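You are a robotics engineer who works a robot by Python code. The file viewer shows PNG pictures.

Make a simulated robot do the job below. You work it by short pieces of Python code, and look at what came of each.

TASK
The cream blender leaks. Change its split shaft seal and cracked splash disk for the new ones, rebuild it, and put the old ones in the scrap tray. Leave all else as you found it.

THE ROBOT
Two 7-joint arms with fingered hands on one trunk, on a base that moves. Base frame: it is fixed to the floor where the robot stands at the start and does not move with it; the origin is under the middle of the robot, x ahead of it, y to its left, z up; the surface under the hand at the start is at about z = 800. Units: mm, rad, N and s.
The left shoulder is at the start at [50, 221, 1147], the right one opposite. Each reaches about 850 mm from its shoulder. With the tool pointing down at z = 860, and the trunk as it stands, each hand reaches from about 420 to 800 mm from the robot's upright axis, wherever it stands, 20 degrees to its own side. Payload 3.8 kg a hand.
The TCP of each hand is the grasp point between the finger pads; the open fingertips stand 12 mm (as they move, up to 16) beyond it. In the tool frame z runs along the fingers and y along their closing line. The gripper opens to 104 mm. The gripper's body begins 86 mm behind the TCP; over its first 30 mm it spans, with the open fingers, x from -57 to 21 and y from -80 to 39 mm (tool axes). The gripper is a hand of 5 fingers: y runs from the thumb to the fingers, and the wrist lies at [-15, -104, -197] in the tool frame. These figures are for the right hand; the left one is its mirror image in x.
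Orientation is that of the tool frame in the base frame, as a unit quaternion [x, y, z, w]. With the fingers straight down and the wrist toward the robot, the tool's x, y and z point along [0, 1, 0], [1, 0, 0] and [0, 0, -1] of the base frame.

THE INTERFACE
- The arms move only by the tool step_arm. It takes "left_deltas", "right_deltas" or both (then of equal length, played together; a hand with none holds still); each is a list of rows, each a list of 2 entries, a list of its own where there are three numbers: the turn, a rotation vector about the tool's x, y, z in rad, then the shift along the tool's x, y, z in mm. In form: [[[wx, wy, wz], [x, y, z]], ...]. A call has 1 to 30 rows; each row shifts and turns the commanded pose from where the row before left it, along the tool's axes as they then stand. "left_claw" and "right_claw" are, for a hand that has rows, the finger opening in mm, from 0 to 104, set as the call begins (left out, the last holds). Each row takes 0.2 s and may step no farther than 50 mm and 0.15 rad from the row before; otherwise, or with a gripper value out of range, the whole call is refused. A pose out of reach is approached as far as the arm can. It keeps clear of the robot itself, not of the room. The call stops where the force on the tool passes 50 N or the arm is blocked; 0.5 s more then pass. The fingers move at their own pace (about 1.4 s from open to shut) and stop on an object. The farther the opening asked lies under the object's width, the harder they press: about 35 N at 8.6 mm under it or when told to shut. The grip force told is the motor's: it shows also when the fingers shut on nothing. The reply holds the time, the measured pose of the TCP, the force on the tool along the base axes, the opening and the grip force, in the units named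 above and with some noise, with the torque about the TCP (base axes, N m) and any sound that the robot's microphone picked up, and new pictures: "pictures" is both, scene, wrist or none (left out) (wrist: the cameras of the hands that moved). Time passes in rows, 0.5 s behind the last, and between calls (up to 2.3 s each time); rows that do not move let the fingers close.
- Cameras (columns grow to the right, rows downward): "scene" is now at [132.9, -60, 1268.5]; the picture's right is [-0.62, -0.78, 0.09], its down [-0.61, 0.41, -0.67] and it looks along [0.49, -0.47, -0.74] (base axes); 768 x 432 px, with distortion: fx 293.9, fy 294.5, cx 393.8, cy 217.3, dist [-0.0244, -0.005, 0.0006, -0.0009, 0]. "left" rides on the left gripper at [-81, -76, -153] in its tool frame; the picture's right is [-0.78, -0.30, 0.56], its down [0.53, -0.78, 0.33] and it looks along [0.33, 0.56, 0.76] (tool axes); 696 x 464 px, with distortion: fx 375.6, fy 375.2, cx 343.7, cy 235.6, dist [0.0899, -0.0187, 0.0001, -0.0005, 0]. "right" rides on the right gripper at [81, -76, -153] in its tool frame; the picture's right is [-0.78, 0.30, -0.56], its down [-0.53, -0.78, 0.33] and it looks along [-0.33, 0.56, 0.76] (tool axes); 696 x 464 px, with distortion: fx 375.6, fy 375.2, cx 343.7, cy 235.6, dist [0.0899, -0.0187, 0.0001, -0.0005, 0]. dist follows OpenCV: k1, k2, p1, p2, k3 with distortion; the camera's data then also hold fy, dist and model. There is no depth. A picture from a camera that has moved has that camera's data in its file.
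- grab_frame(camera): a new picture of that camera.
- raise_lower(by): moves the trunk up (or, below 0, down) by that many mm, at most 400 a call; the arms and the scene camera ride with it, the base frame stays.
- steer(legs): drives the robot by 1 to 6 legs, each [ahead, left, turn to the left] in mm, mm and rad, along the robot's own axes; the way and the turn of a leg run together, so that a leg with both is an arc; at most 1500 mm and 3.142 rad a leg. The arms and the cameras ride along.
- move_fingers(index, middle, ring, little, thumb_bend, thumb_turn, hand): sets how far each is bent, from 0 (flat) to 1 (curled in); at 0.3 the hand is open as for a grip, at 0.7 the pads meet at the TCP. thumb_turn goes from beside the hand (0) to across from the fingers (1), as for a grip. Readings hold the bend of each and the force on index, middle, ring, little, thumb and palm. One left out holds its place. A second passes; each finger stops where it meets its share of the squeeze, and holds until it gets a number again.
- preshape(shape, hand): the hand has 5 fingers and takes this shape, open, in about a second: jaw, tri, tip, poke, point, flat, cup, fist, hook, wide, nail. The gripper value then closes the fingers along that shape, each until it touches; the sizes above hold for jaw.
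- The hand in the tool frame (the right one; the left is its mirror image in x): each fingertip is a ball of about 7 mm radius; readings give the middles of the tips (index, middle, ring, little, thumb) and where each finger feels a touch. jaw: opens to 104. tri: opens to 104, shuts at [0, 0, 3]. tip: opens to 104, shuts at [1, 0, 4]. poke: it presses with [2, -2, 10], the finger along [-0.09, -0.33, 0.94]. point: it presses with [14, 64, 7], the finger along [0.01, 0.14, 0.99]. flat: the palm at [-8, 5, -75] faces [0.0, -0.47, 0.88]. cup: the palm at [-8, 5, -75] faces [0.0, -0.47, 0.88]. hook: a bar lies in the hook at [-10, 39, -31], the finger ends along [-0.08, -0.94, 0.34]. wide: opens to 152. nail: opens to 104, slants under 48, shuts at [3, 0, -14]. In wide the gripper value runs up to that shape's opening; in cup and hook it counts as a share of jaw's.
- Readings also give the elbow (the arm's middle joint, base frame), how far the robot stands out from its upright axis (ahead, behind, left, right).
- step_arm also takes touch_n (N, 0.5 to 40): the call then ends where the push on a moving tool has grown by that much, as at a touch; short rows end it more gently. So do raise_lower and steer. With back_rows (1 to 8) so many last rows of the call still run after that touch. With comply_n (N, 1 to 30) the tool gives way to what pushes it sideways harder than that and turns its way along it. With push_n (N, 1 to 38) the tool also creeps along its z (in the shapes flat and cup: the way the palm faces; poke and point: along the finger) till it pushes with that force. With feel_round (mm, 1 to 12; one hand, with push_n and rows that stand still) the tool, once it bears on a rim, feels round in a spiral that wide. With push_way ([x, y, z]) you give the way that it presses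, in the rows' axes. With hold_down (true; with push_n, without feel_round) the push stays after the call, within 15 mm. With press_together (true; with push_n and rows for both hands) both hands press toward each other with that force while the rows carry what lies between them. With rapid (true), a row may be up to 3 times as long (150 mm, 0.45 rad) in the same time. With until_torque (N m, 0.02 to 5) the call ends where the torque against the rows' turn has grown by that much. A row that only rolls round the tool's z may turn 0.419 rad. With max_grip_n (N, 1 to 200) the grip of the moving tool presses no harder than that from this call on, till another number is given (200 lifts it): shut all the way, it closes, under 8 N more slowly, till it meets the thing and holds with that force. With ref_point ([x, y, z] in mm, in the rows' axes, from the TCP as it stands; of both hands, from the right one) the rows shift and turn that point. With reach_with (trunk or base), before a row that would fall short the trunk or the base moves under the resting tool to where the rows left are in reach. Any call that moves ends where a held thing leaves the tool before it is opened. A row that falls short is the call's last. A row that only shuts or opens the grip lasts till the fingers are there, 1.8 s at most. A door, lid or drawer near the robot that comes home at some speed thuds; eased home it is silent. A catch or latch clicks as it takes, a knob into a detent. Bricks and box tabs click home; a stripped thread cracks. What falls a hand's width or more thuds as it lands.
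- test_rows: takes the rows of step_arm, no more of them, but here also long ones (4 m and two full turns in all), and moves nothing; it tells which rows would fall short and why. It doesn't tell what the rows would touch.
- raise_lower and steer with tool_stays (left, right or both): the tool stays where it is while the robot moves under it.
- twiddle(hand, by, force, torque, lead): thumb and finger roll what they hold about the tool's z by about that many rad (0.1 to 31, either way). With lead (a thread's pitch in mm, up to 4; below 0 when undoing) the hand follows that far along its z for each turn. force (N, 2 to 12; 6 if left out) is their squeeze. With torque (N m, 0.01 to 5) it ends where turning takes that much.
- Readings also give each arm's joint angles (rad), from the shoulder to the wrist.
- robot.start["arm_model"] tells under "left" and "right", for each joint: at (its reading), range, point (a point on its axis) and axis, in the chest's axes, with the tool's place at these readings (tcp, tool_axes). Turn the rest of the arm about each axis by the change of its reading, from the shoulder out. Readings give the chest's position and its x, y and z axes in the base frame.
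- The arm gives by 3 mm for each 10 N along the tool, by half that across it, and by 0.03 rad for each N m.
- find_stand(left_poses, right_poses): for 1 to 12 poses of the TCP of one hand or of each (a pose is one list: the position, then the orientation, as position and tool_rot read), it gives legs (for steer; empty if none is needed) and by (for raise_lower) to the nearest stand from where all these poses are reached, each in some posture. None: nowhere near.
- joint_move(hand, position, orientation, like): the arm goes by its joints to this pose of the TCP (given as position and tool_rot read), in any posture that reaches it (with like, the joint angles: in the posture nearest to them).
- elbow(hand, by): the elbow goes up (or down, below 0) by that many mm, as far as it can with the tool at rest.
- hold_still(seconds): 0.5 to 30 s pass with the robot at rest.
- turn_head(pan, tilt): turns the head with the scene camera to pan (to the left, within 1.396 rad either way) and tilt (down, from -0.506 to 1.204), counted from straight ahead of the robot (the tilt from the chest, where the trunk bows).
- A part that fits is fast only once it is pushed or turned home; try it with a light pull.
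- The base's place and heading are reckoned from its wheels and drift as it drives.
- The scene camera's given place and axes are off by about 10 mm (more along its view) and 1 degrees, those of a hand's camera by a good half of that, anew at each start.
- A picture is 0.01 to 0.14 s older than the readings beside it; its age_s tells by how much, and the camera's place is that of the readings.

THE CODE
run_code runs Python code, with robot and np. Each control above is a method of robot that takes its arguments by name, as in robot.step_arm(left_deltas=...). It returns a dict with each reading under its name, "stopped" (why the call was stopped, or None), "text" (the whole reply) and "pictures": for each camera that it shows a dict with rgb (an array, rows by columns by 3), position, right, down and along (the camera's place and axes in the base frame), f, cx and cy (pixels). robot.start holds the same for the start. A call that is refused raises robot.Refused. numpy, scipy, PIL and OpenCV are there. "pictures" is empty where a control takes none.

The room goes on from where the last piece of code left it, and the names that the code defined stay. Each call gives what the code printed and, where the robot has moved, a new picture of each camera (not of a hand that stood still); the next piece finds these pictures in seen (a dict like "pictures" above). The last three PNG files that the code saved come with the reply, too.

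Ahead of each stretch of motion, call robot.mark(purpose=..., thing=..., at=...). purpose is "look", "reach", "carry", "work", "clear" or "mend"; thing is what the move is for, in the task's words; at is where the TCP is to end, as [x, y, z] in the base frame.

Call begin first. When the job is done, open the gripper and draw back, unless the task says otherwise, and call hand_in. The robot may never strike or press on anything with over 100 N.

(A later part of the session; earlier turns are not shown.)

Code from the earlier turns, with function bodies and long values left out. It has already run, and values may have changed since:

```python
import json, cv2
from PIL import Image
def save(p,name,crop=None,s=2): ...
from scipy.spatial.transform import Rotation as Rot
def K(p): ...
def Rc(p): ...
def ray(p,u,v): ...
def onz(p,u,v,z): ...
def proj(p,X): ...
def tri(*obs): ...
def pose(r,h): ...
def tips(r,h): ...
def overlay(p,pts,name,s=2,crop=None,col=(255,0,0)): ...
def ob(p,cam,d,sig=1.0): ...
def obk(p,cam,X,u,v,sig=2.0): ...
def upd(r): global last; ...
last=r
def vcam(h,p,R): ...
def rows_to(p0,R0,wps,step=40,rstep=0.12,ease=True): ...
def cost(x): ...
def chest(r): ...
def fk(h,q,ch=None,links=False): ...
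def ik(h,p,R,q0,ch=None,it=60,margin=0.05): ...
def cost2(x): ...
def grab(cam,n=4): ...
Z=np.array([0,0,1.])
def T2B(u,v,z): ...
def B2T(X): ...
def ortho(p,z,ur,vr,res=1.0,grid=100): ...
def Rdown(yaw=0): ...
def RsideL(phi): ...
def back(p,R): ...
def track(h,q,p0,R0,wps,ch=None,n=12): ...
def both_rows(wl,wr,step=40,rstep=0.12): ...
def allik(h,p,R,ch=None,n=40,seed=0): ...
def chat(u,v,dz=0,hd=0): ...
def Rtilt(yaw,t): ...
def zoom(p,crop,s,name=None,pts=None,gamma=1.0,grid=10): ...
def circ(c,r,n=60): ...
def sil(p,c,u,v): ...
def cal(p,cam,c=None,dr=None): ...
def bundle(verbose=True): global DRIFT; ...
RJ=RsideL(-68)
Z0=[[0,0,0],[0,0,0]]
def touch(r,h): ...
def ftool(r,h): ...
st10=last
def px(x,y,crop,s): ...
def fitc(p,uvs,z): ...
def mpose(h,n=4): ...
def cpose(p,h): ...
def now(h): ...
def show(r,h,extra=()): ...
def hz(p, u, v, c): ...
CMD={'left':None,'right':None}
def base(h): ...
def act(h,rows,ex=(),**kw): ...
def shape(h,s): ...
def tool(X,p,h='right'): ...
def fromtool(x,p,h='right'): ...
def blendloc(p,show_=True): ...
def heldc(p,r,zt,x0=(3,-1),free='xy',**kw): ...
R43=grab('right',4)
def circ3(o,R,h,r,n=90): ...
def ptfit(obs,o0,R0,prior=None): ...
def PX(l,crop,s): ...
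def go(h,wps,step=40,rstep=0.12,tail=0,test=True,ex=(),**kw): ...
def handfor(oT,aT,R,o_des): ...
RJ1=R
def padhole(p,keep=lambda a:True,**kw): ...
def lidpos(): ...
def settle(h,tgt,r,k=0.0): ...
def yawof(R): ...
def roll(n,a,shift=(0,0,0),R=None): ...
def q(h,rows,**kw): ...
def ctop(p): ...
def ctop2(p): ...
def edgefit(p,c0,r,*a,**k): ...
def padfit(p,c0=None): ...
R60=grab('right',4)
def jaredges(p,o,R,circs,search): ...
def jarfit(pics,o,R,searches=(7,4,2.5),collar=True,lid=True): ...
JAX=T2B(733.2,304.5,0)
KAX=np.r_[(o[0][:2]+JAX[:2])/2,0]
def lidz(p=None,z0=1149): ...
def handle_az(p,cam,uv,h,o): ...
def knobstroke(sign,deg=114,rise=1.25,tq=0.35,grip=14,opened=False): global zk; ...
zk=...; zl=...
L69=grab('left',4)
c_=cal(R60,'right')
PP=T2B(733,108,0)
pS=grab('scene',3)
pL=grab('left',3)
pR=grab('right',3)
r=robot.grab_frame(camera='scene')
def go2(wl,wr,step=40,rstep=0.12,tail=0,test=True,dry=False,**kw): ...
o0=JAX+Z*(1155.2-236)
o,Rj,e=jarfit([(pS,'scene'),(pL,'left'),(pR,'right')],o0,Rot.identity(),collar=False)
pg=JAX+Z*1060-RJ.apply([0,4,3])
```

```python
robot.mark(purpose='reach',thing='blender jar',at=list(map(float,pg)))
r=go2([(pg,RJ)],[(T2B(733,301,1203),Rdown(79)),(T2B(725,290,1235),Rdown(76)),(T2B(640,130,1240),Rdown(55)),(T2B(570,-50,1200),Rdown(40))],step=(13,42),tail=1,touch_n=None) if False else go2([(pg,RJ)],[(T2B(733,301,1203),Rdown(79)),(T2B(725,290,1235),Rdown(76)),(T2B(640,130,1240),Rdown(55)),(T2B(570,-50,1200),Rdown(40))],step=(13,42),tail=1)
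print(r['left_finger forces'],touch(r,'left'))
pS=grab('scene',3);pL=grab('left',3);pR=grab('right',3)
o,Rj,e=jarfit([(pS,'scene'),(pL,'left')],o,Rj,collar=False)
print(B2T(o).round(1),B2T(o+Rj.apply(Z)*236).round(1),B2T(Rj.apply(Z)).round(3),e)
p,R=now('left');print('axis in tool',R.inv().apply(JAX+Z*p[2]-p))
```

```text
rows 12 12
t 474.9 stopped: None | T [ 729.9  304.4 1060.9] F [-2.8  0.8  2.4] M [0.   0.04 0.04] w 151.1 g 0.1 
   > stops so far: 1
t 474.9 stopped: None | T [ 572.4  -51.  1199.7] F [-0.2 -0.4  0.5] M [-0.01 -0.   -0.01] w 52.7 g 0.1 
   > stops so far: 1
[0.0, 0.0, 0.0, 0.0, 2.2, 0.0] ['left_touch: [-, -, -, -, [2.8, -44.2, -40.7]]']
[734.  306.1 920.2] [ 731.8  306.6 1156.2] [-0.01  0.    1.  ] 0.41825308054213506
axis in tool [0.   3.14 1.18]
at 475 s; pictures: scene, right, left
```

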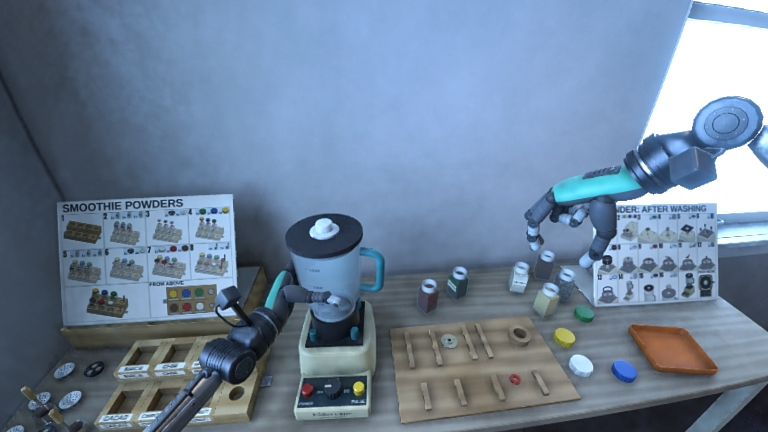

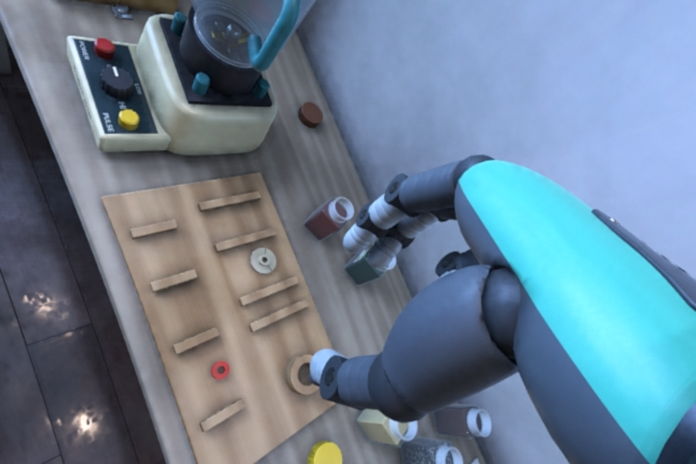

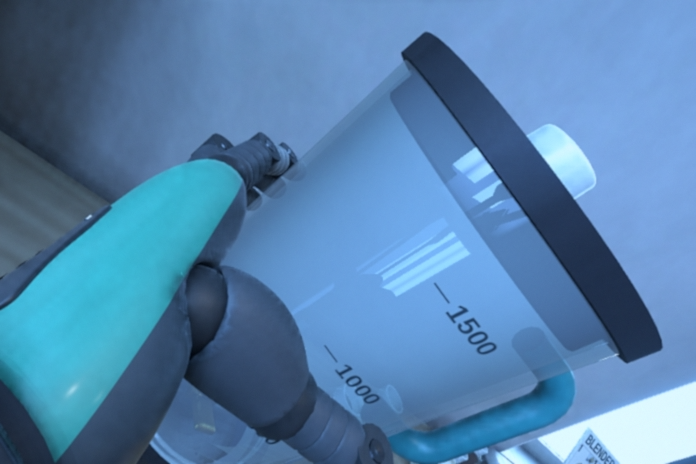

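```python
r=act('left',[[[0,0,0],[0,0,-1]],Z0,Z0,Z0,Z0],claw=90,max_grip_n=30,ex=['finger forces'])
print(ftool(r,'left'),touch(r,'left'))
pS=grab('scene',2);pL=grab('left',2);pR=grab('right',2)
o,Rj,e=jarfit([(pS,'scene'),(pL,'left')],o,Rj,collar=False)
print(B2T(o).round(1),B2T(o+Rj.apply(Z)*236).round(1),B2T(Rj.apply(Z)).round(3),e)
```

```text
t 476.8 stopped: None | T [ 732.2  306.6 1062. ] F [5.5 2.9 1.3] M [ 0.06 -0.52  0.01] w 114.0 g 30.6 finger forces=[25.6, 9.6, 5.2, 1.5, 33.8, 0.1]
   > stops so far: 1
(array([-1.2,  6.2, -0.5]), array([-0.01, -0.14,  0.51])) ['left_touch: [[-9.2, 52.9, -22.9], [10.0, 59.3, 2.5], [27.0, 57.9, -2.3], [44.6, 49.5, -25.3], [-2.8, -54.5, -29.3]]']
[732.8 305.7 922.7] [ 730.5  295.4 1158.5] [-0.01 -0.04  1.  ] 0.5999868119392681
at 477 s; pictures: scene, left
```

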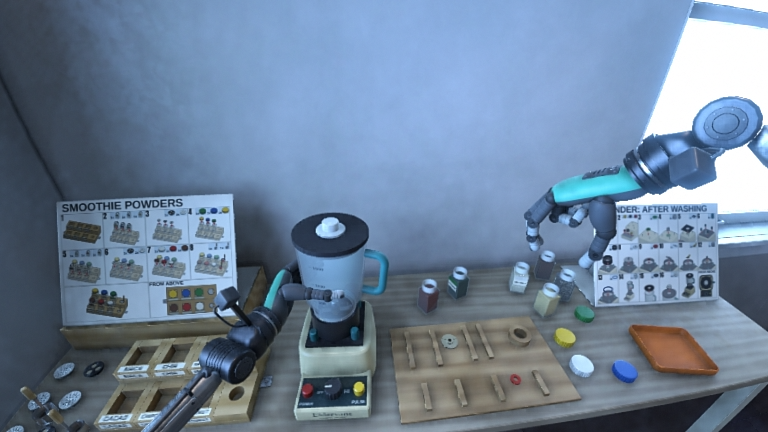

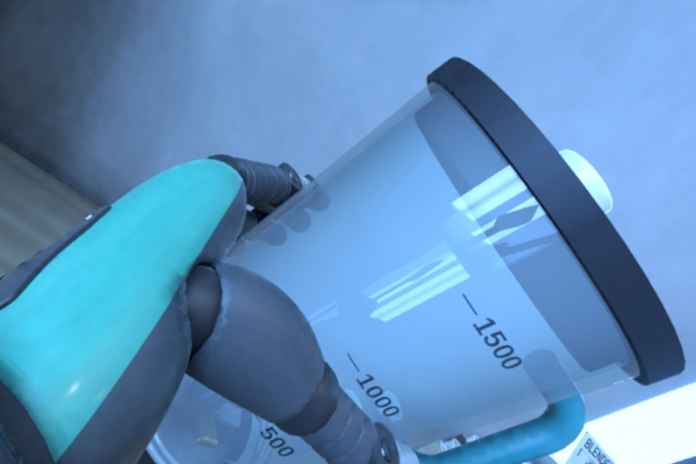

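```python
p,R=now('left');oT=R.inv().apply(o-p);aT=R.inv().apply(Rj.apply(Z));print(oT.round(1),aT.round(3))
p1,R1=handfor(oT,aT,R,JAX+Z*922.5)
p1=p1+R1.apply([0,1.5,0])
print(B2T(p1).round(1))
robot.mark(purpose='carry',thing='blender jar',at=list(map(float,T2B(714,106,917))))
r=go('left',[(p1+Z*2,R1),(p1+Z*14,R1)],step=4,rstep=0.03,tail=1,ex=['finger forces'])
print(ftool(r,'left'),touch(r,'left'))
pS=grab('scene',2);pL=grab('left',2);pR=grab('right',2)
p,R=now('left');o,Rj,e=jarfit([(pS,'scene'),(pL,'left')],p+R.apply(oT),Rot.identity(),collar=False)
print(B2T(o).round(1),B2T(o+Rj.apply(Z)*236).round(1),B2T(Rj.apply(Z)).round(3),e)
a=zoom(cal(pS,'scene'),(290,280,380,360),7,gamma=.7,pts=np.r_[circ(JAX+Z*965,51.5),circ(JAX+Z*912,51.5)]);b=zoom(cal(pR,'right'),(160,0,310,120),5,gamma=.7,pts=np.r_[circ(JAX+Z*965,51.5),circ(JAX+Z*912,51.5)])
Image.fromarray(a).save('a.png');Image.fromarray(b).save('b.png')
```

```text
[139.2  -2.2  -0.3] [-1.   -0.01  0.05]
[ 735.3  312.  1061.5]
t 478.5 stopped: None | T [ 732.6  309.3 1070. ] F [-0.1 -0.4 -4.9] M [ 0.06  0.01 -0.01] w 114.0 g 30.0 finger forces=[25.3, 9.3, 6.6, 3.5, 43.7, 0.0]
   > stops so far: 1
(array([ 4.9, -0.1,  0.2]), array([0.01, 0.06, 0.02])) ['left_touch: [[-7.2, 52.8, -22.6], [12.0, 57.8, 2.0], [28.6, 55.8, -1.4], [43.4, 50.1, -22.1], [-3.0, -56.5, -27.0]]']
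[725.1 302.5 930.6] [ 736.7  300.3 1166.3] [ 0.05 -0.01  1.  ] 0.7057905902575204
at 479 s; pictures: scene, left, a.png, b.png
```

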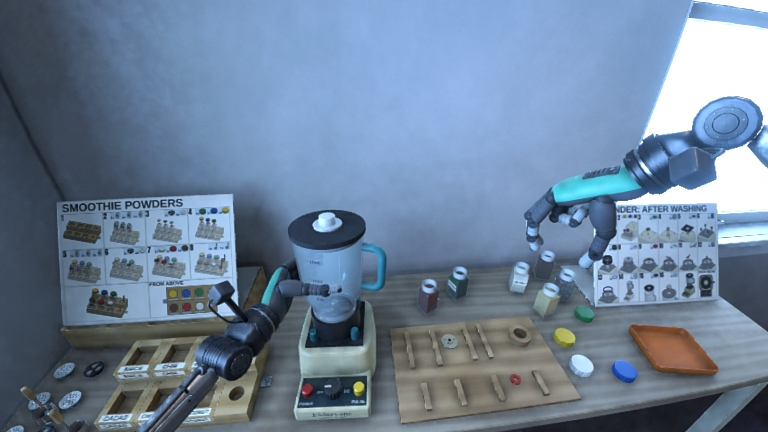

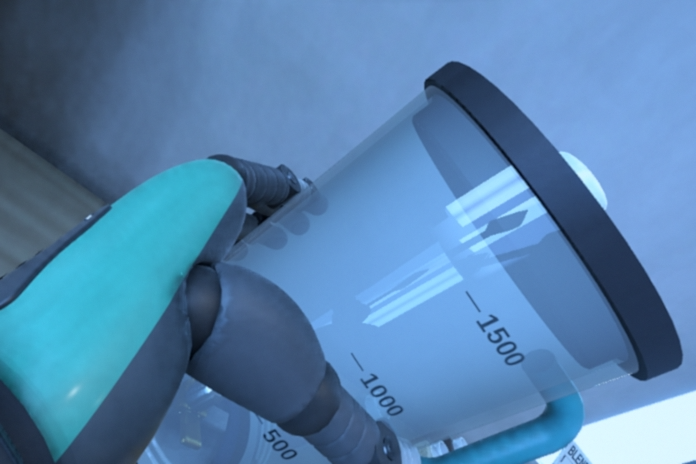

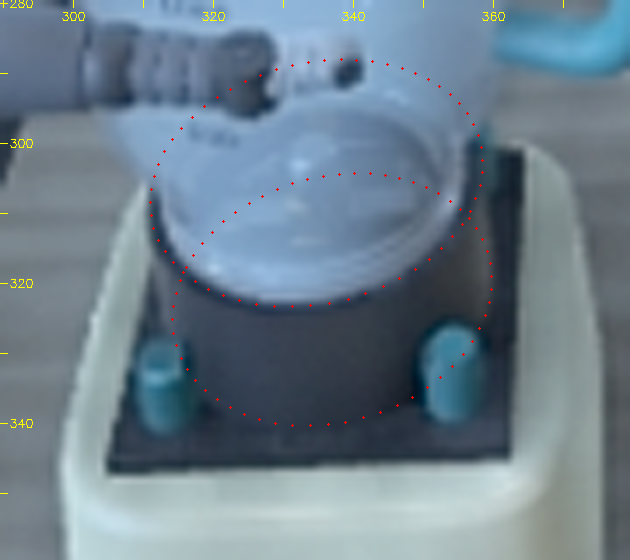

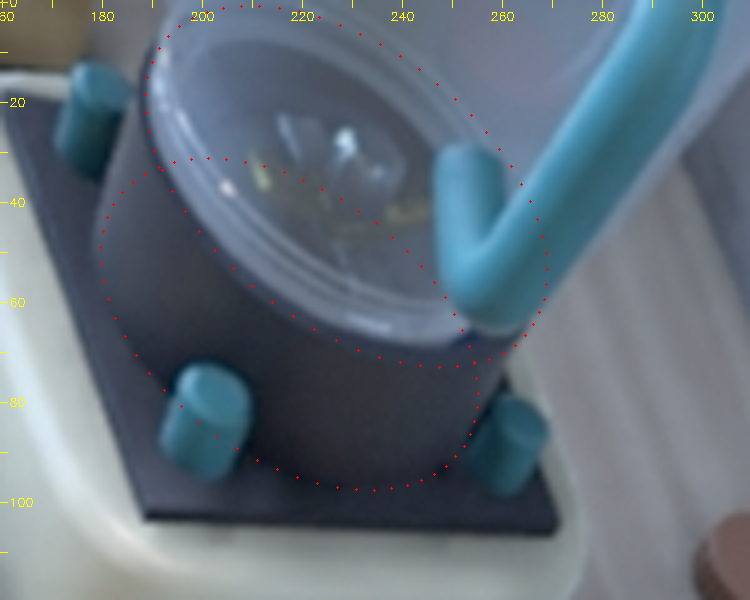

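```python
oT=R.inv().apply(o-p);aT=R.inv().apply(Rj.apply(Z));print(oT.round(1),aT.round(3))
p1,R1=handfor(oT,aT,R,JAX+Z*935)
pc,Rc_=base('left');print(B2T(pc),B2T(p),np.degrees((R*Rc_.inv()).as_rotvec()))
CMD['left']=None
r=go('left',[(p1,R1),(p1+Z*50,R1)],step=12,rstep=0.03,tail=0,ex=['finger forces'])
print(ftool(r,'left'),touch(r,'left'))
pS=grab('scene',2);pL=grab('left',2);pR=grab('right',2)
p,R=now('left');o,Rj,e=jarfit([(pS,'scene'),(pL,'left')],p+R.apply(oT),Rot.identity(),collar=False)
print(B2T(o).round(1),B2T(o+Rj.apply(Z)*236).round(1),B2T(Rj.apply(Z)).round(3),e)
pts=np.r_[circ(JAX+Z*965,51.5),circ3(o,Rj,40,46,40),circ3(o,Rj,236,70,60)]
a=zoom(cal(pS,'scene'),(270,170,400,360),4,gamma=.7,pts=pts);b=zoom(cal(pR,'right'),(160,0,310,120),6,gamma=.7,pts=pts)
Image.fromarray(a).save('a.png');Image.fromarray(b).save('b.png')
```

```text
[139.7  -5.8  -0.8] [-1.    0.01  0.06]
[ 732.63  309.33 1070.  ] [ 732.63  309.33 1070.  ] [0. 0. 0.]
t 481.0 stopped: None | T [ 732.5  315.  1129.2] F [-0.6 -0.4 -4.8] M [ 0.05 -0.02 -0.03] w 112.9 g 29.6 finger forces=[25.4, 10.6, 9.2, 3.6, 48.0, 0.1]
   > stops so far: 1
(array([ 4.8, -0.8, -0.2]), array([0.03, 0.04, 0.04])) ['left_touch: [[-5.4, 59.2, -3.7], [11.2, 58.0, 1.0], [28.0, 57.9, -1.7], [44.5, 50.8, -23.2], [-2.4, -55.9, -24.9]]']
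[732.7 307.5 989.3] [ 731.1  305.8 1225.3] [-0.01 -0.01  1.  ] 0.6328627640552287
at 481 s; pictures: scene, left, a.png, b.png
```

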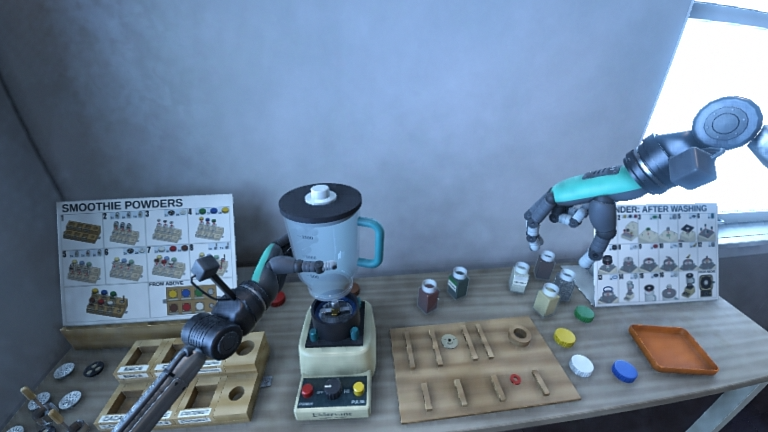

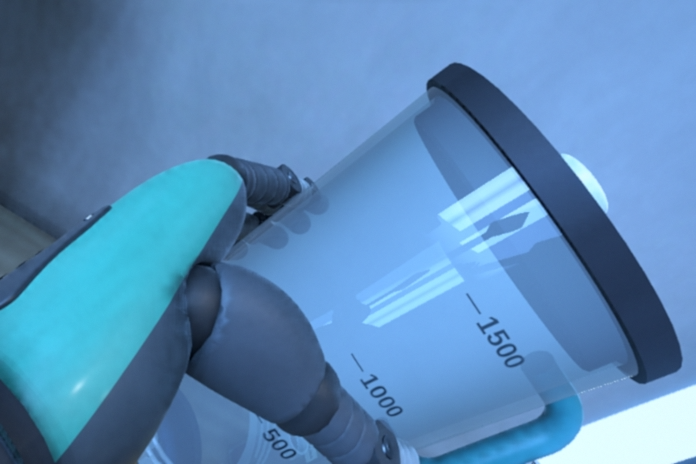

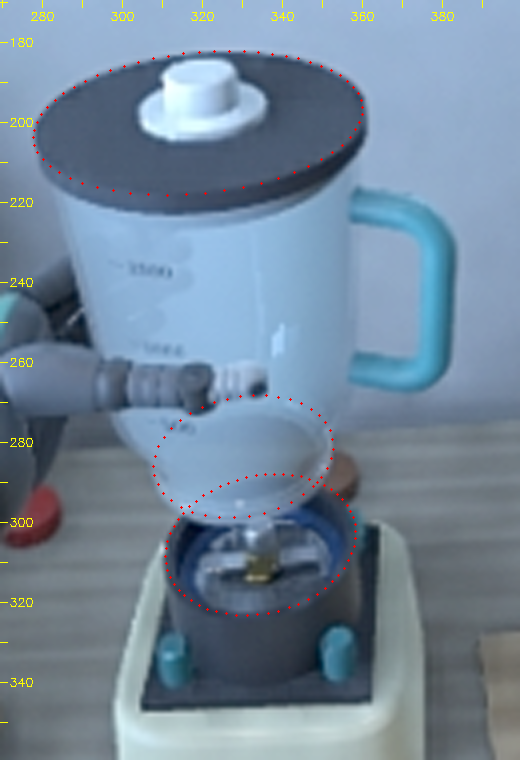

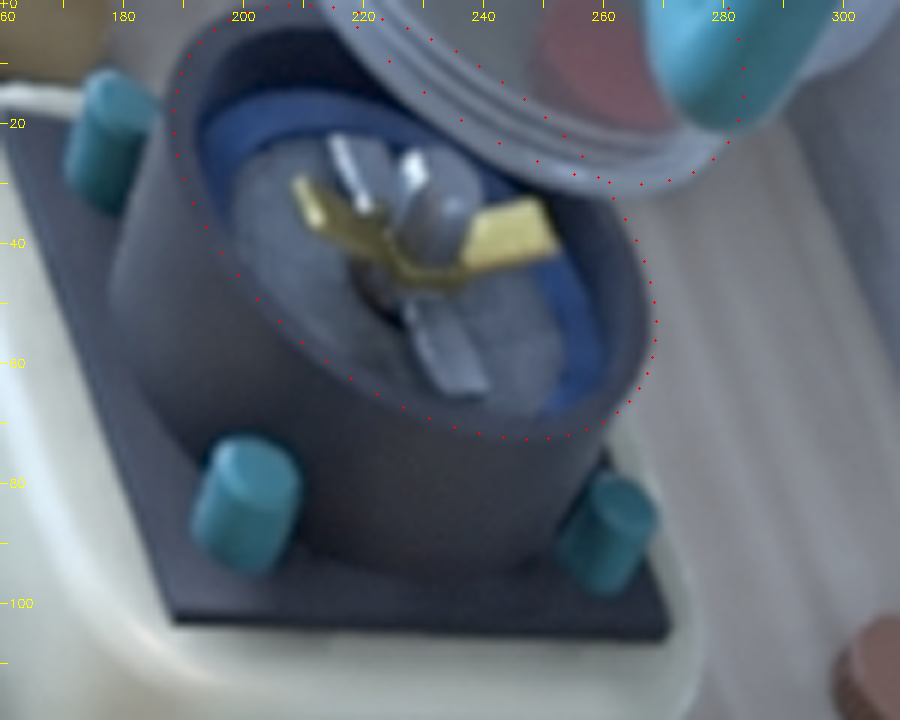

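```python
oT=R.inv().apply(o-p);aT=R.inv().apply(Rj.apply(Z));print(oT.round(1),aT.round(3))
Rz_=lambda d:Rot.from_euler('z',d,degrees=True)
def jarpose(u,v,zo,dphi,R=None):
    R=RJ1 if R is None else R
    return handfor(oT,aT,Rz_(dphi)*R,T2B(u,v,zo))
RJ1=R
def tr(h,wps,step=40,rstep=.12):
    p_,R_=base(h);rows=rows_to(p_,R_,wps,step,rstep);t=robot.test_rows(**{h+'_deltas':rows});print(len(rows),t['text'])
for dphi in (23,28):
    tr('left',[jarpose(722,190,985,dphi*.6),jarpose(714,106,930,dphi),jarpose(714,106,781,dphi)])
tr('right',[(T2B(733,304,1080),Rdown(40)),(T2B(733,304,960),Rdown(0)),(T2B(733,304,960),Rdown(95))])
tr('right',[(T2B(733,304,1080),Rdown(40)),(T2B(733,304,960),Rdown(-40))])
tr('right',[(T2B(611,-90,900),Rdown(20)),(T2B(611,-90,805),Rdown(0)),(T2B(611,-90,805),Rdown(90))])
tr('right',[(T2B(611,-180,900),Rdown(20)),(T2B(611,-180,805),Rdown(0)),(T2B(611,-180,805),Rdown(70))])
tr('right',[(T2B(611,-300,950),Rdown(0)),(T2B(645,-520,830),Rtilt(-40,20))])
pts=np.array([T2B(u,v,819.5) for u in np.arange(665,763,8) for v in (138,73)])
a=zoom(cal(pS,'scene'),(380,310,500,380),9,gamma=.7,pts=pts);b=zoom(cal(pR,'right'),(180,175,310,280),8,gamma=.7,pts=pts)
Image.fromarray(a).save('a.png');Image.fromarray(b).save('b.png')
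```

```text
[140.   -4.7  -1.9] [-1.    0.01  0.07]
10 left hand would fall short: row 7, 8, 9, 10 (row 7: joint 7 at its end (1 is at the shoulder); short by 32.0 mm and 0.0 rad; another posture of the arm reaches the last pose; with reach_with the robot looks for a place from which the rows are in reach)
left fingertips at the last pose, as now bent (base frame): [[753.0, -168.0, 932.0], [753.0, -171.0, 915.0], [752.0, -171.0, 898.0], [741.0, -156.0, 882.0], [628.0, -212.0, 926.0]]
10 left hand would fall short: row 6, 7, 8, 9, 10 (row 6: the arm would meet the robot's body; short by 4.0 mm and 0.0 rad; the last pose is in reach with the trunk moved by -50.0 mm; with reach_with the robot looks for a place from which the rows are in reach)
left fingertips at the last pose, as now bent (base frame): [[750.0, -163.0, 932.0], [750.0, -166.0, 915.0], [749.0, -166.0, 898.0], [737.0, -152.0, 882.0], [629.0, -218.0, 926.0]]
Traceback (most recent call last):
  File "code102", line 11, in <module>
    tr('right',[(T2B(733,304,1080),Rdown(40)),(T2B(733,304,960),Rdown(0)),(T2B(733,304,960),Rdown(95))])
    ~~^^^^^^^^^^^^^^^^^^^^^^^^^^^^^^^^^^^^^^^^^^^^^^^^^^^^^^^^^^^^^^^^^^^^^^^^^^^^^^^^^^^^^^^^^^^^^^^^^^
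  File "code102", line 8, in tr
    p_,R_=base(h);rows=rows_to(p_,R_,wps,step,rstep);t=robot.test_rows(**{h+'_deltas':rows});print(len(rows),t['text'])
                                                       ~~~~~~~~~~~~~~~^^^^^^^^^^^^^^^^^^^^^^
Refused: the rows must be a list of 1 to 30 entries
at 481 s; pictures: scene
```

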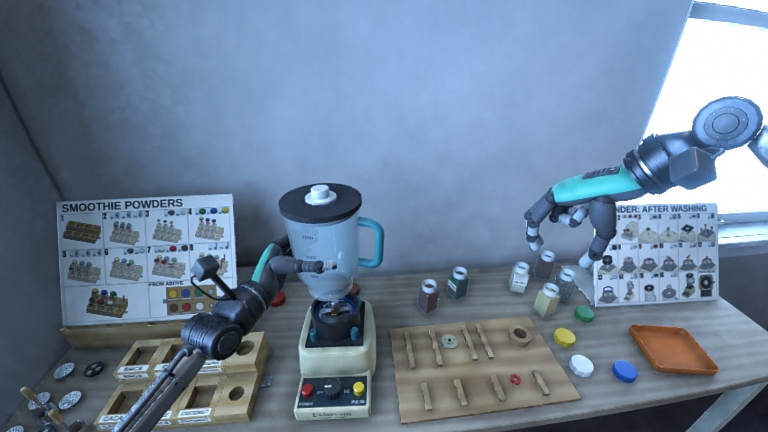

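```python
def tr(h,wps,step=40,rstep=.12):
    p_,R_=base(h);rows=rows_to(p_,R_,wps,step,rstep);t=robot.test_rows(**{h+'_deltas':rows});print(len(rows),t['text'].split('\n')[0])
for dphi in (15,19,23,26):
    tr('left',[jarpose(722,190,985,dphi*.6),jarpose(714,106,945,dphi)]+[jarpose(714,106,z,dphi) for z in (935,925,915,905)])
K_=dict(step=400,rstep=2)
tr('right',[(T2B(733,304,1080),Rdown(40)),(T2B(733,304,960),Rdown(0)),(T2B(733,304,960),Rdown(50)),(T2B(733,304,960),Rdown(80)),(T2B(733,304,960),Rdown(95))],**K_)
tr('right',[(T2B(733,304,1080),Rdown(40)),(T2B(733,304,960),Rdown(0)),(T2B(733,304,960),Rdown(-20)),(T2B(733,304,960),Rdown(-40))],**K_)
print('as with trunk low (z+130)')
tr('right',[(T2B(733,304,1210),Rdown(40)),(T2B(733,304,1090),Rdown(0)),(T2B(733,304,1090),Rdown(50)),(T2B(733,304,1090),Rdown(80)),(T2B(733,304,1090),Rdown(95))],**K_)
tr('right',[(T2B(733,304,1210),Rdown(40)),(T2B(733,304,1090),Rdown(0)),(T2B(733,304,1090),Rdown(-20)),(T2B(733,304,1090),Rdown(-40))],**K_)
tr('right',[(T2B(611,-90,1030),Rdown(20)),(T2B(611,-90,935),Rdown(0)),(T2B(611,-90,935),Rdown(45)),(T2B(611,-90,935),Rdown(70)),(T2B(611,-90,935),Rdown(90))],**K_)
tr('right',[(T2B(611,-180,1030),Rdown(20)),(T2B(611,-180,935),Rdown(0)),(T2B(611,-180,935),Rdown(45)),(T2B(611,-180,935),Rdown(70))],**K_)
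pts=np.array([T2B(u,v,819.5) for u in np.arange(665,763,8) for v in (138,73)])
a=zoom(cal(pS,'scene'),(380,310,500,380),9,gamma=.7,pts=pts);b=zoom(cal(pR,'right'),(180,175,310,280),8,gamma=.7,pts=pts)
Image.fromarray(a).save('a.png');Image.fromarray(b).save('b.png')
```

```text
10 left hand would fall short: row 10 (row 10: joint 7 at its end (1 is at the shoulder); short by 6.0 mm and 0.0 rad; another posture of the arm reaches the last pose; with reach_with the robot looks for a place from which the rows are in reach)
10 left hand would fall short: row 9, 10 (row 9: the arm would meet the robot's body; short by 4.0 mm and 0.0 rad; another posture of the arm reaches the last pose; with reach_with the robot looks for a place from which the rows are in reach)
10 left hand would fall short: row 9, 10 (row 9: the arm would meet the robot's body; short by 10.0 mm and 0.0 rad; another posture of the arm reaches the last pose; with reach_with the robot looks for a place from which the rows are in reach)
10 left hand would fall short: row 8, 9, 10 (row 8: joint 7 at its end (1 is at the shoulder); short by 7.0 mm and 0.0 rad; another posture of the arm reaches the last pose; with reach_with the robot looks for a place from which the rows are in reach)
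6 right hand would fall short: row 3, 4, 5, 6 (row 3: the arm would meet the other arm; short by 37.0 mm and 0.227 rad; the last pose is in reach with the trunk moved by -50.0 mm; with reach_with the robot looks for a place from which the rows are in reach)
5 right hand would fall short: row 3, 4, 5 (row 3: the arm would meet the other arm; short by 37.0 mm and 0.227 rad; the last pose is in reach with the trunk moved by -100.0 mm; with reach_with the robot looks for a place from which the rows are in reach)
as with trunk low (z+130)
5 every row is in reach
4 every row is in reach
5 every row is in reach
4 every row is in reach
at 481 s; pictures: scene, a.png, b.png
```

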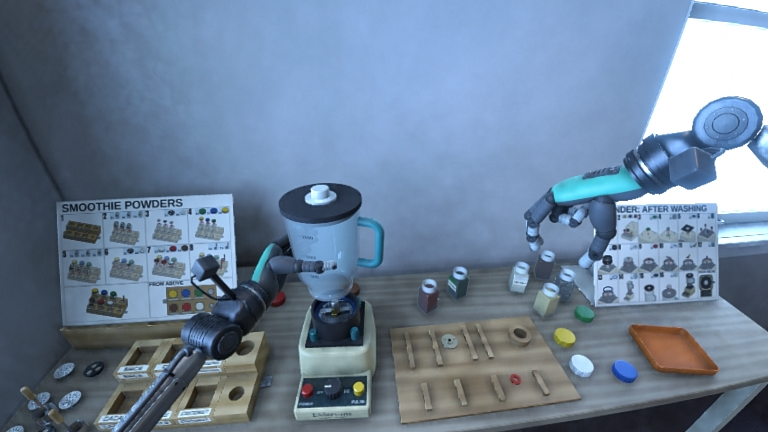

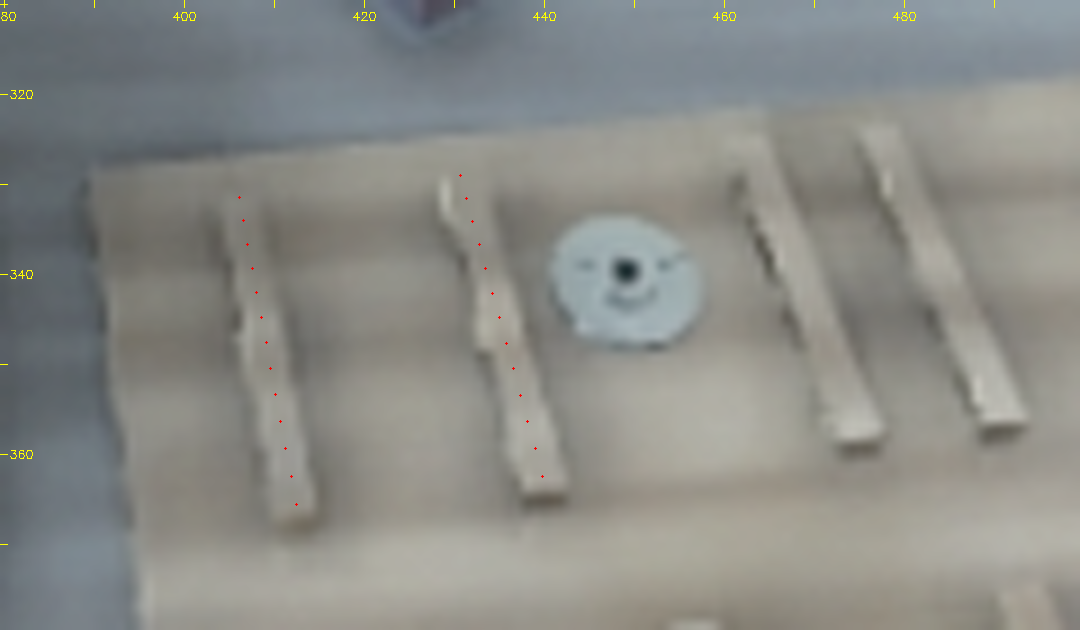

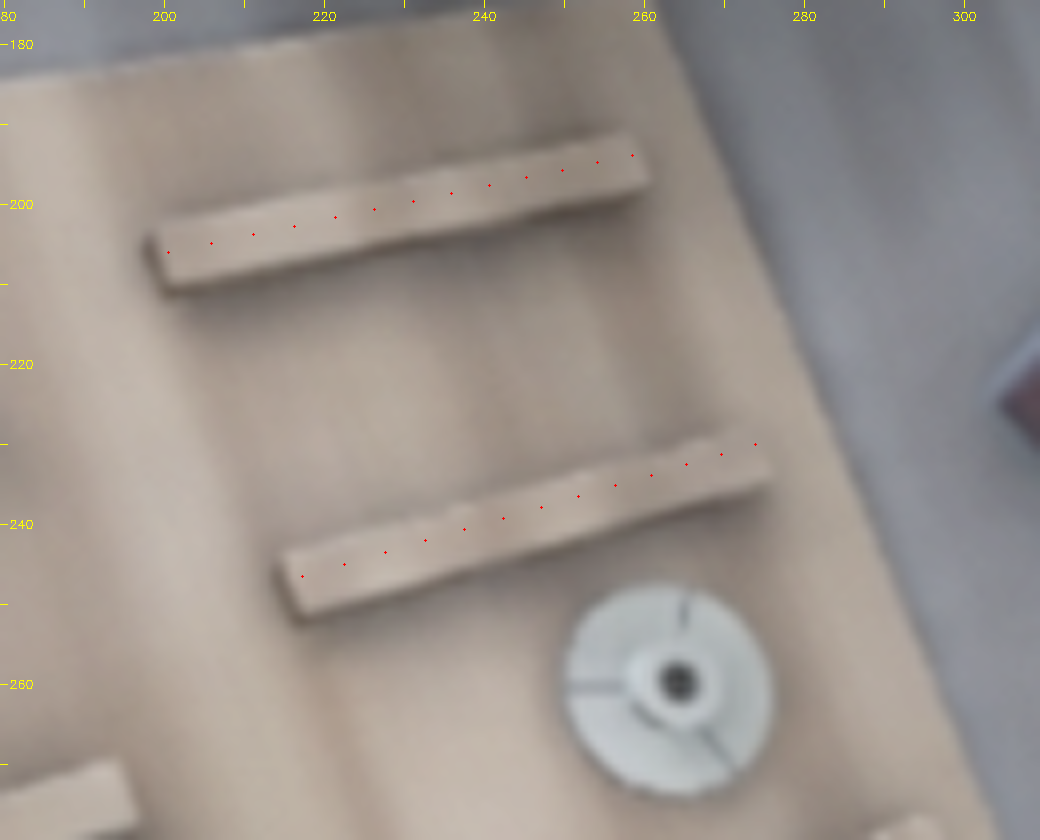

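```python
r=go('left',[jarpose(732,295,991,1),jarpose(722,190,985,14),jarpose(715,118,968,22),jarpose(714,106,962,23)],step=30,rstep=.08,ex=['finger forces'])
print(ftool(r,'left'),touch(r,'left'))
pS=grab('scene',2);pL=grab('left',2);pR=grab('right',2)
p,R=now('left');o,Rj,e=jarfit([(pS,'scene'),(pL,'left')],p+R.apply(oT),Rot.identity(),collar=False)
print(B2T(o).round(1),B2T(o+Rj.apply(Z)*236).round(1),B2T(Rj.apply(Z)).round(3),e)
print(B2T(tips(r,'left')).round())
pts=np.r_[circ3(o,Rj,38,46,40),circ3(o,Rj,236,70,60)]
a=zoom(cal(pS,'scene'),(330,150,520,380),4,gamma=.7,pts=pts);b=zoom(cal(pR,'right'),(160,0,420,260),3,gamma=.7,pts=pts)
Image.fromarray(a).save('a.png');Image.fromarray(b).save('b.png')
```

```text
t 484.6 stopped: None | T [ 709.6  115.9 1107.4] F [ 0.6 -0.3 -5. ] M [ 0.12 -0.02  0.01] w 112.6 g 29.7 finger forces=[24.3, 9.8, 8.0, 4.3, 45.7, 0.1]
   > stops so far: 1
(array([5. , 0.2, 0.2]), array([-0.  ,  0.07,  0.1 ])) ['left_touch: [[-6.4, 58.6, -2.5], [11.1, 57.6, 2.9], [27.8, 57.3, -1.3], [44.1, 48.9, -24.1], [-2.5, -55.8, -25.1]]']
[711.7 107.3 967.1] [ 711.2  108.2 1203.1] [-0.  0.  1.] 0.6025912764935762
[[ 753.  161. 1113.]
 [ 755.  157. 1097.]
 [ 752.  157. 1081.]
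 [ 737.  166. 1062.]
 [ 657.   69. 1108.]]
at 485 s; pictures: scene, left, a.png, b.png
```

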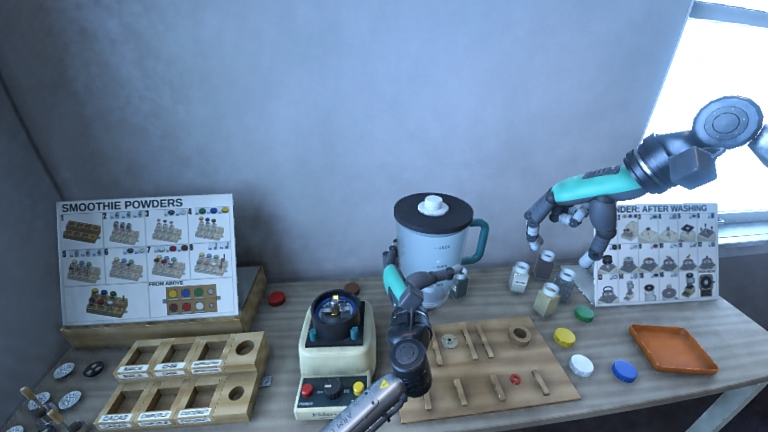

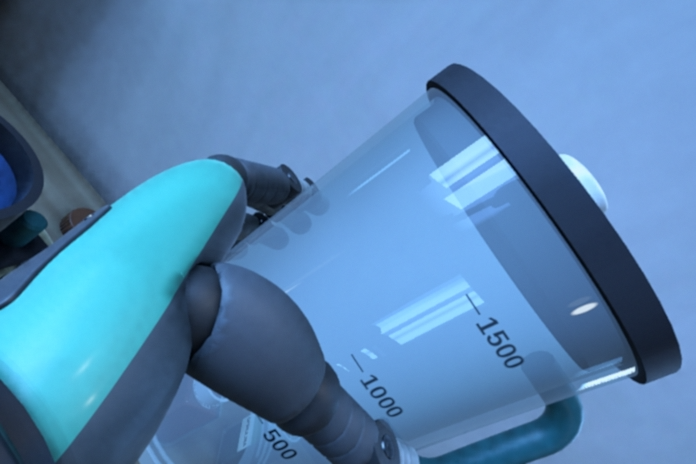

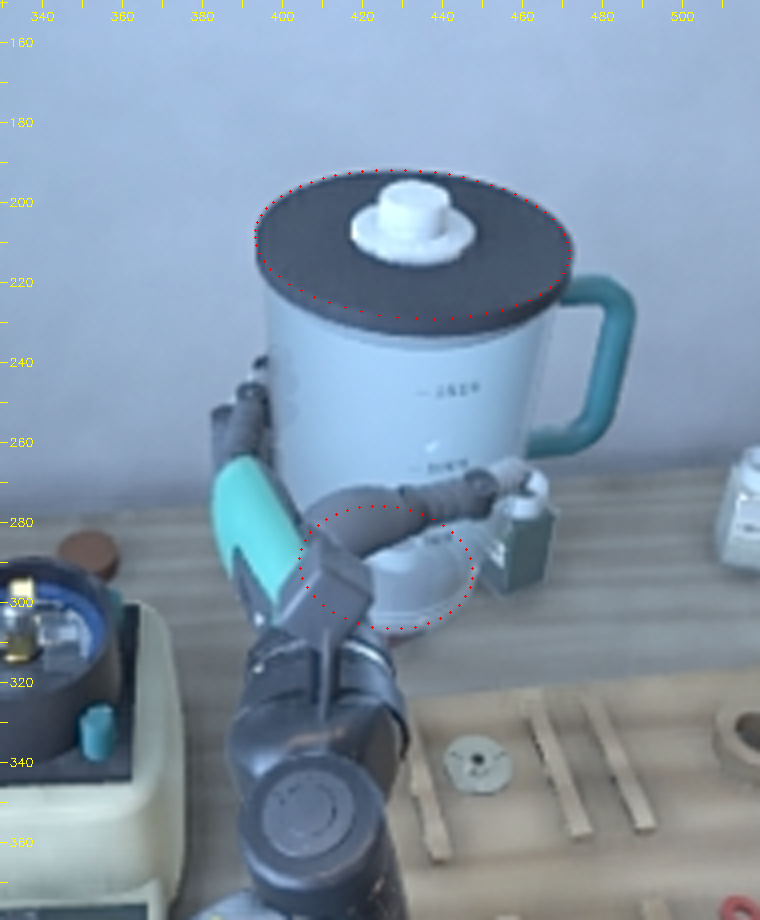

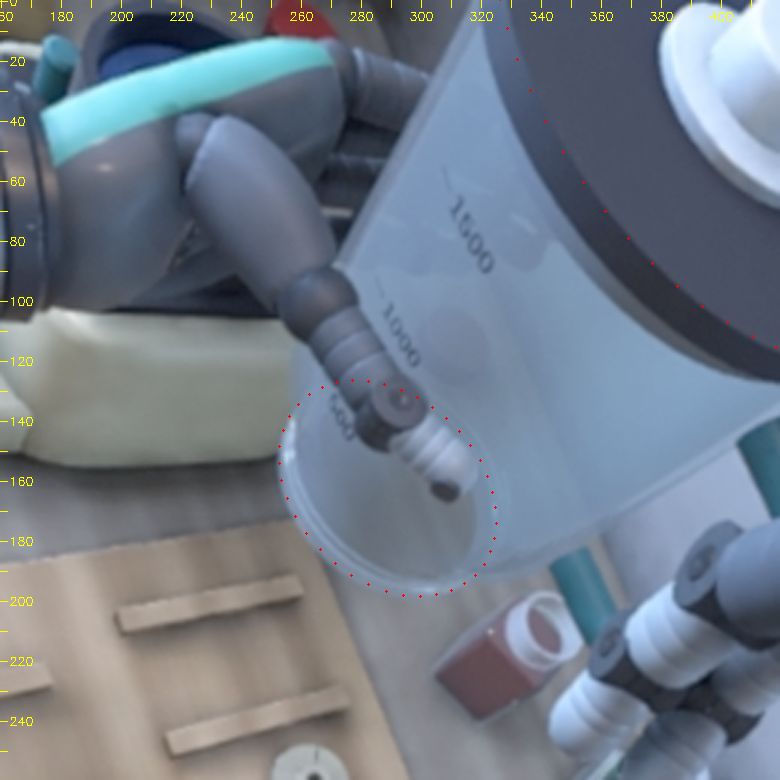

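```python
print(B2T(r['left_elbow']),B2T(r['right_elbow']))
r=upd(robot.raise_lower(by=-160));CMD['left']=CMD['right']=None;show(r,'left',['finger forces']);show(r,'right')
pS=grab('scene',2);pL=grab('left',2);pR=grab('right',2)
p,R=now('left');o,Rj,e=jarfit([(pS,'scene'),(pL,'left')],p+R.apply(oT),Rot.identity(),collar=False)
print(B2T(o).round(1),B2T(o+Rj.apply(Z)*236).round(1),B2T(Rj.apply(Z)).round(3),e)
pts=np.r_[circ3(o,Rj,38,46,40),circ3(o,Rj,236,70,60),circ(T2B(714,106,819.5),46,40)]
a=zoom(cal(pS,'scene'),(330,150,520,380),4,gamma=.7,pts=pts);b=zoom(cal(pR,'right'),(160,0,420,260),3,gamma=.7,pts=pts)
Image.fromarray(a).save('a.png');Image.fromarray(b).save('b.png')
```

```text
[ 314.57  451.67 1041.6 ] [ 216.83 -245.98 1283.8 ]
t 487.1 stopped: None | T [709.  113.9 947.7] F [-0.2 -0.5 -5.3] M [ 0.09 -0.01  0.02] w 112.2 g 29.8 finger forces=[24.0, 9.7, 8.1, 7.2, 47.6, 0.0]
   > stops so far: 1
t 487.1 stopped: None | T [ 571.9  -47.8 1041.8] F [ 0.1 -0.6  0.1] M [ 0.03 -0.03  0.  ] w 52.7 g 0.0 
   > stops so far: 1
[714.7 101.8 809. ] [ 711.1  107.4 1044.9] [-0.01  0.02  1.  ] 0.582176721615862
at 487 s; pictures: scene, right, left, a.png, b.png
```

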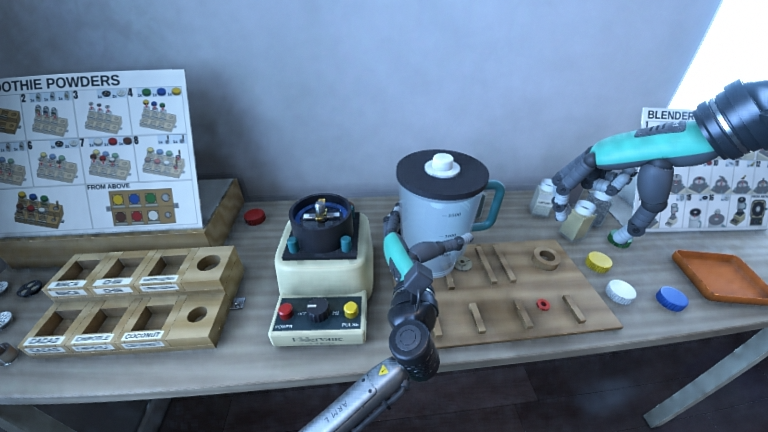

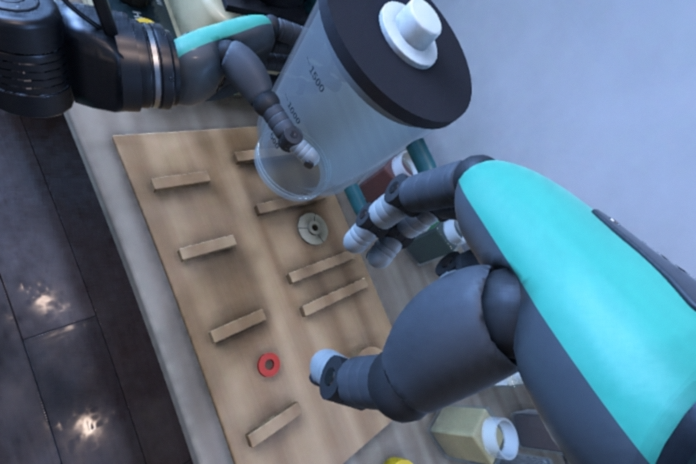

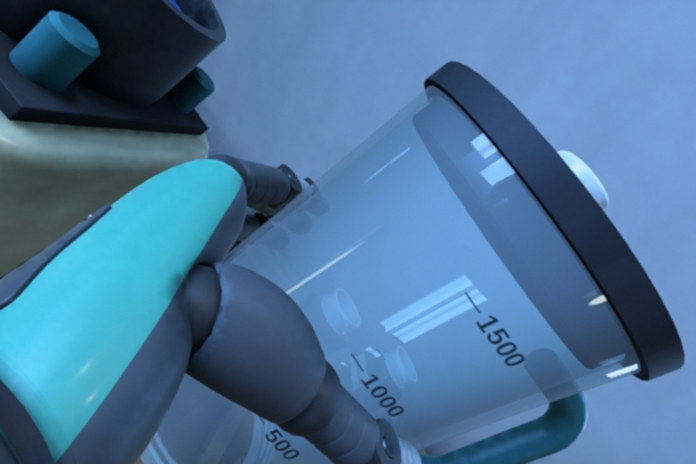

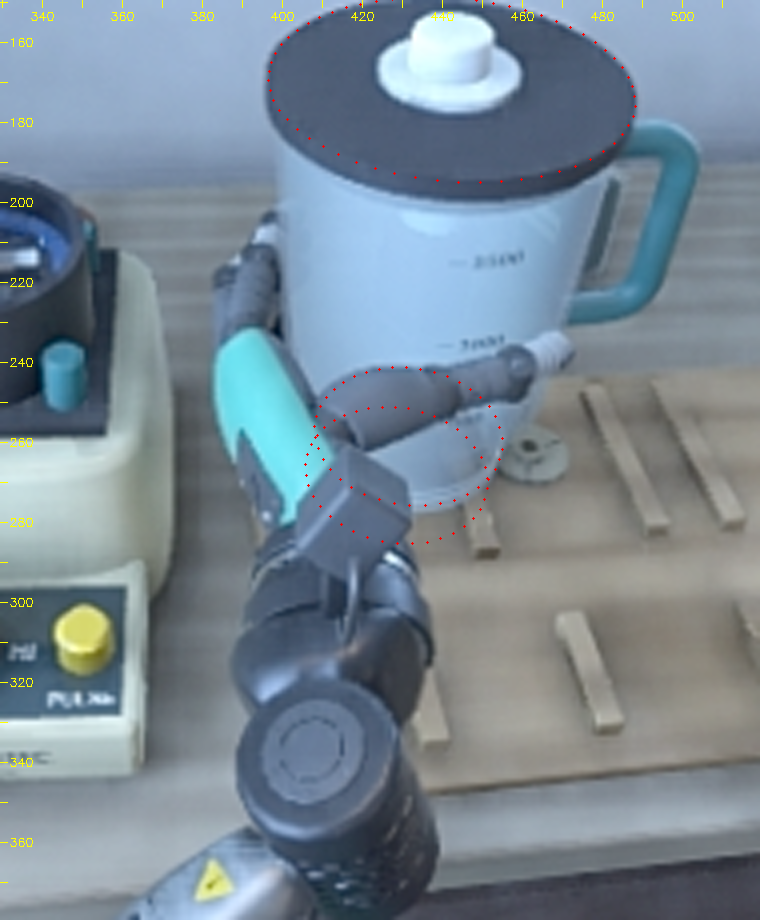

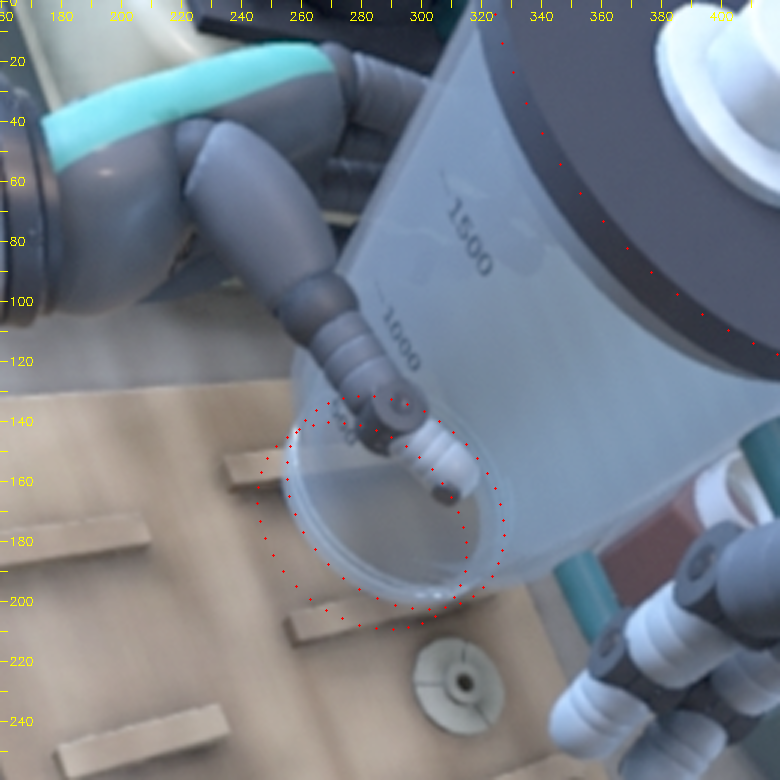

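```python
R2=Rot.from_rotvec(np.cross(Rj.apply(Z),Z)*.5)*R
r=go('left',[(p+T2B(0,1,-18),R2),(p+T2B(0,1,-36),R2)],step=4.5,touch_n=4,ex=['finger forces'])
pS=grab('scene',2);pL=grab('left',2);pR=grab('right',2)
p,R=now('left');o,Rj,e=jarfit([(pS,'scene'),(pL,'left')],p+R.apply(oT),Rot.identity(),collar=False)
print(B2T(o).round(1),B2T(o+Rj.apply(Z)*236).round(1),B2T(Rj.apply(Z)).round(3),e,ftool(r,'left'))
pts=np.r_[circ3(o,Rj,38,46,40),circ3(o,Rj,236,70,60)]
b=zoom(cal(pR,'right'),(200,80,380,260),5,gamma=.7,pts=pts)
Image.fromarray(b).save('b.png')
```

```text
t 489.4 stopped: stopped in row 9 (left hand): the force on the tool changed by as much as was asked; the commanded pose now lies on the row's line, as far along as the tool got | T [710.3 116.5 921.6] F [-0.2 -0.1 -3.7] M [ 0.09 -0.08  0.01] w 111.9 g 30.0 finger forces=[24.0, 10.5, 8.5, 3.0, 46.1, 0.0]
   > stops so far: 1
[714.2 107.8 782.6] [ 713.2  107.8 1018.6] [-0.01 -0.    1.  ] 0.5824592279943152 (array([ 3.7, -0.2, -0.3]), array([-0.  ,  0.01,  0.12]))
at 489 s; pictures: scene, left, b.png
```

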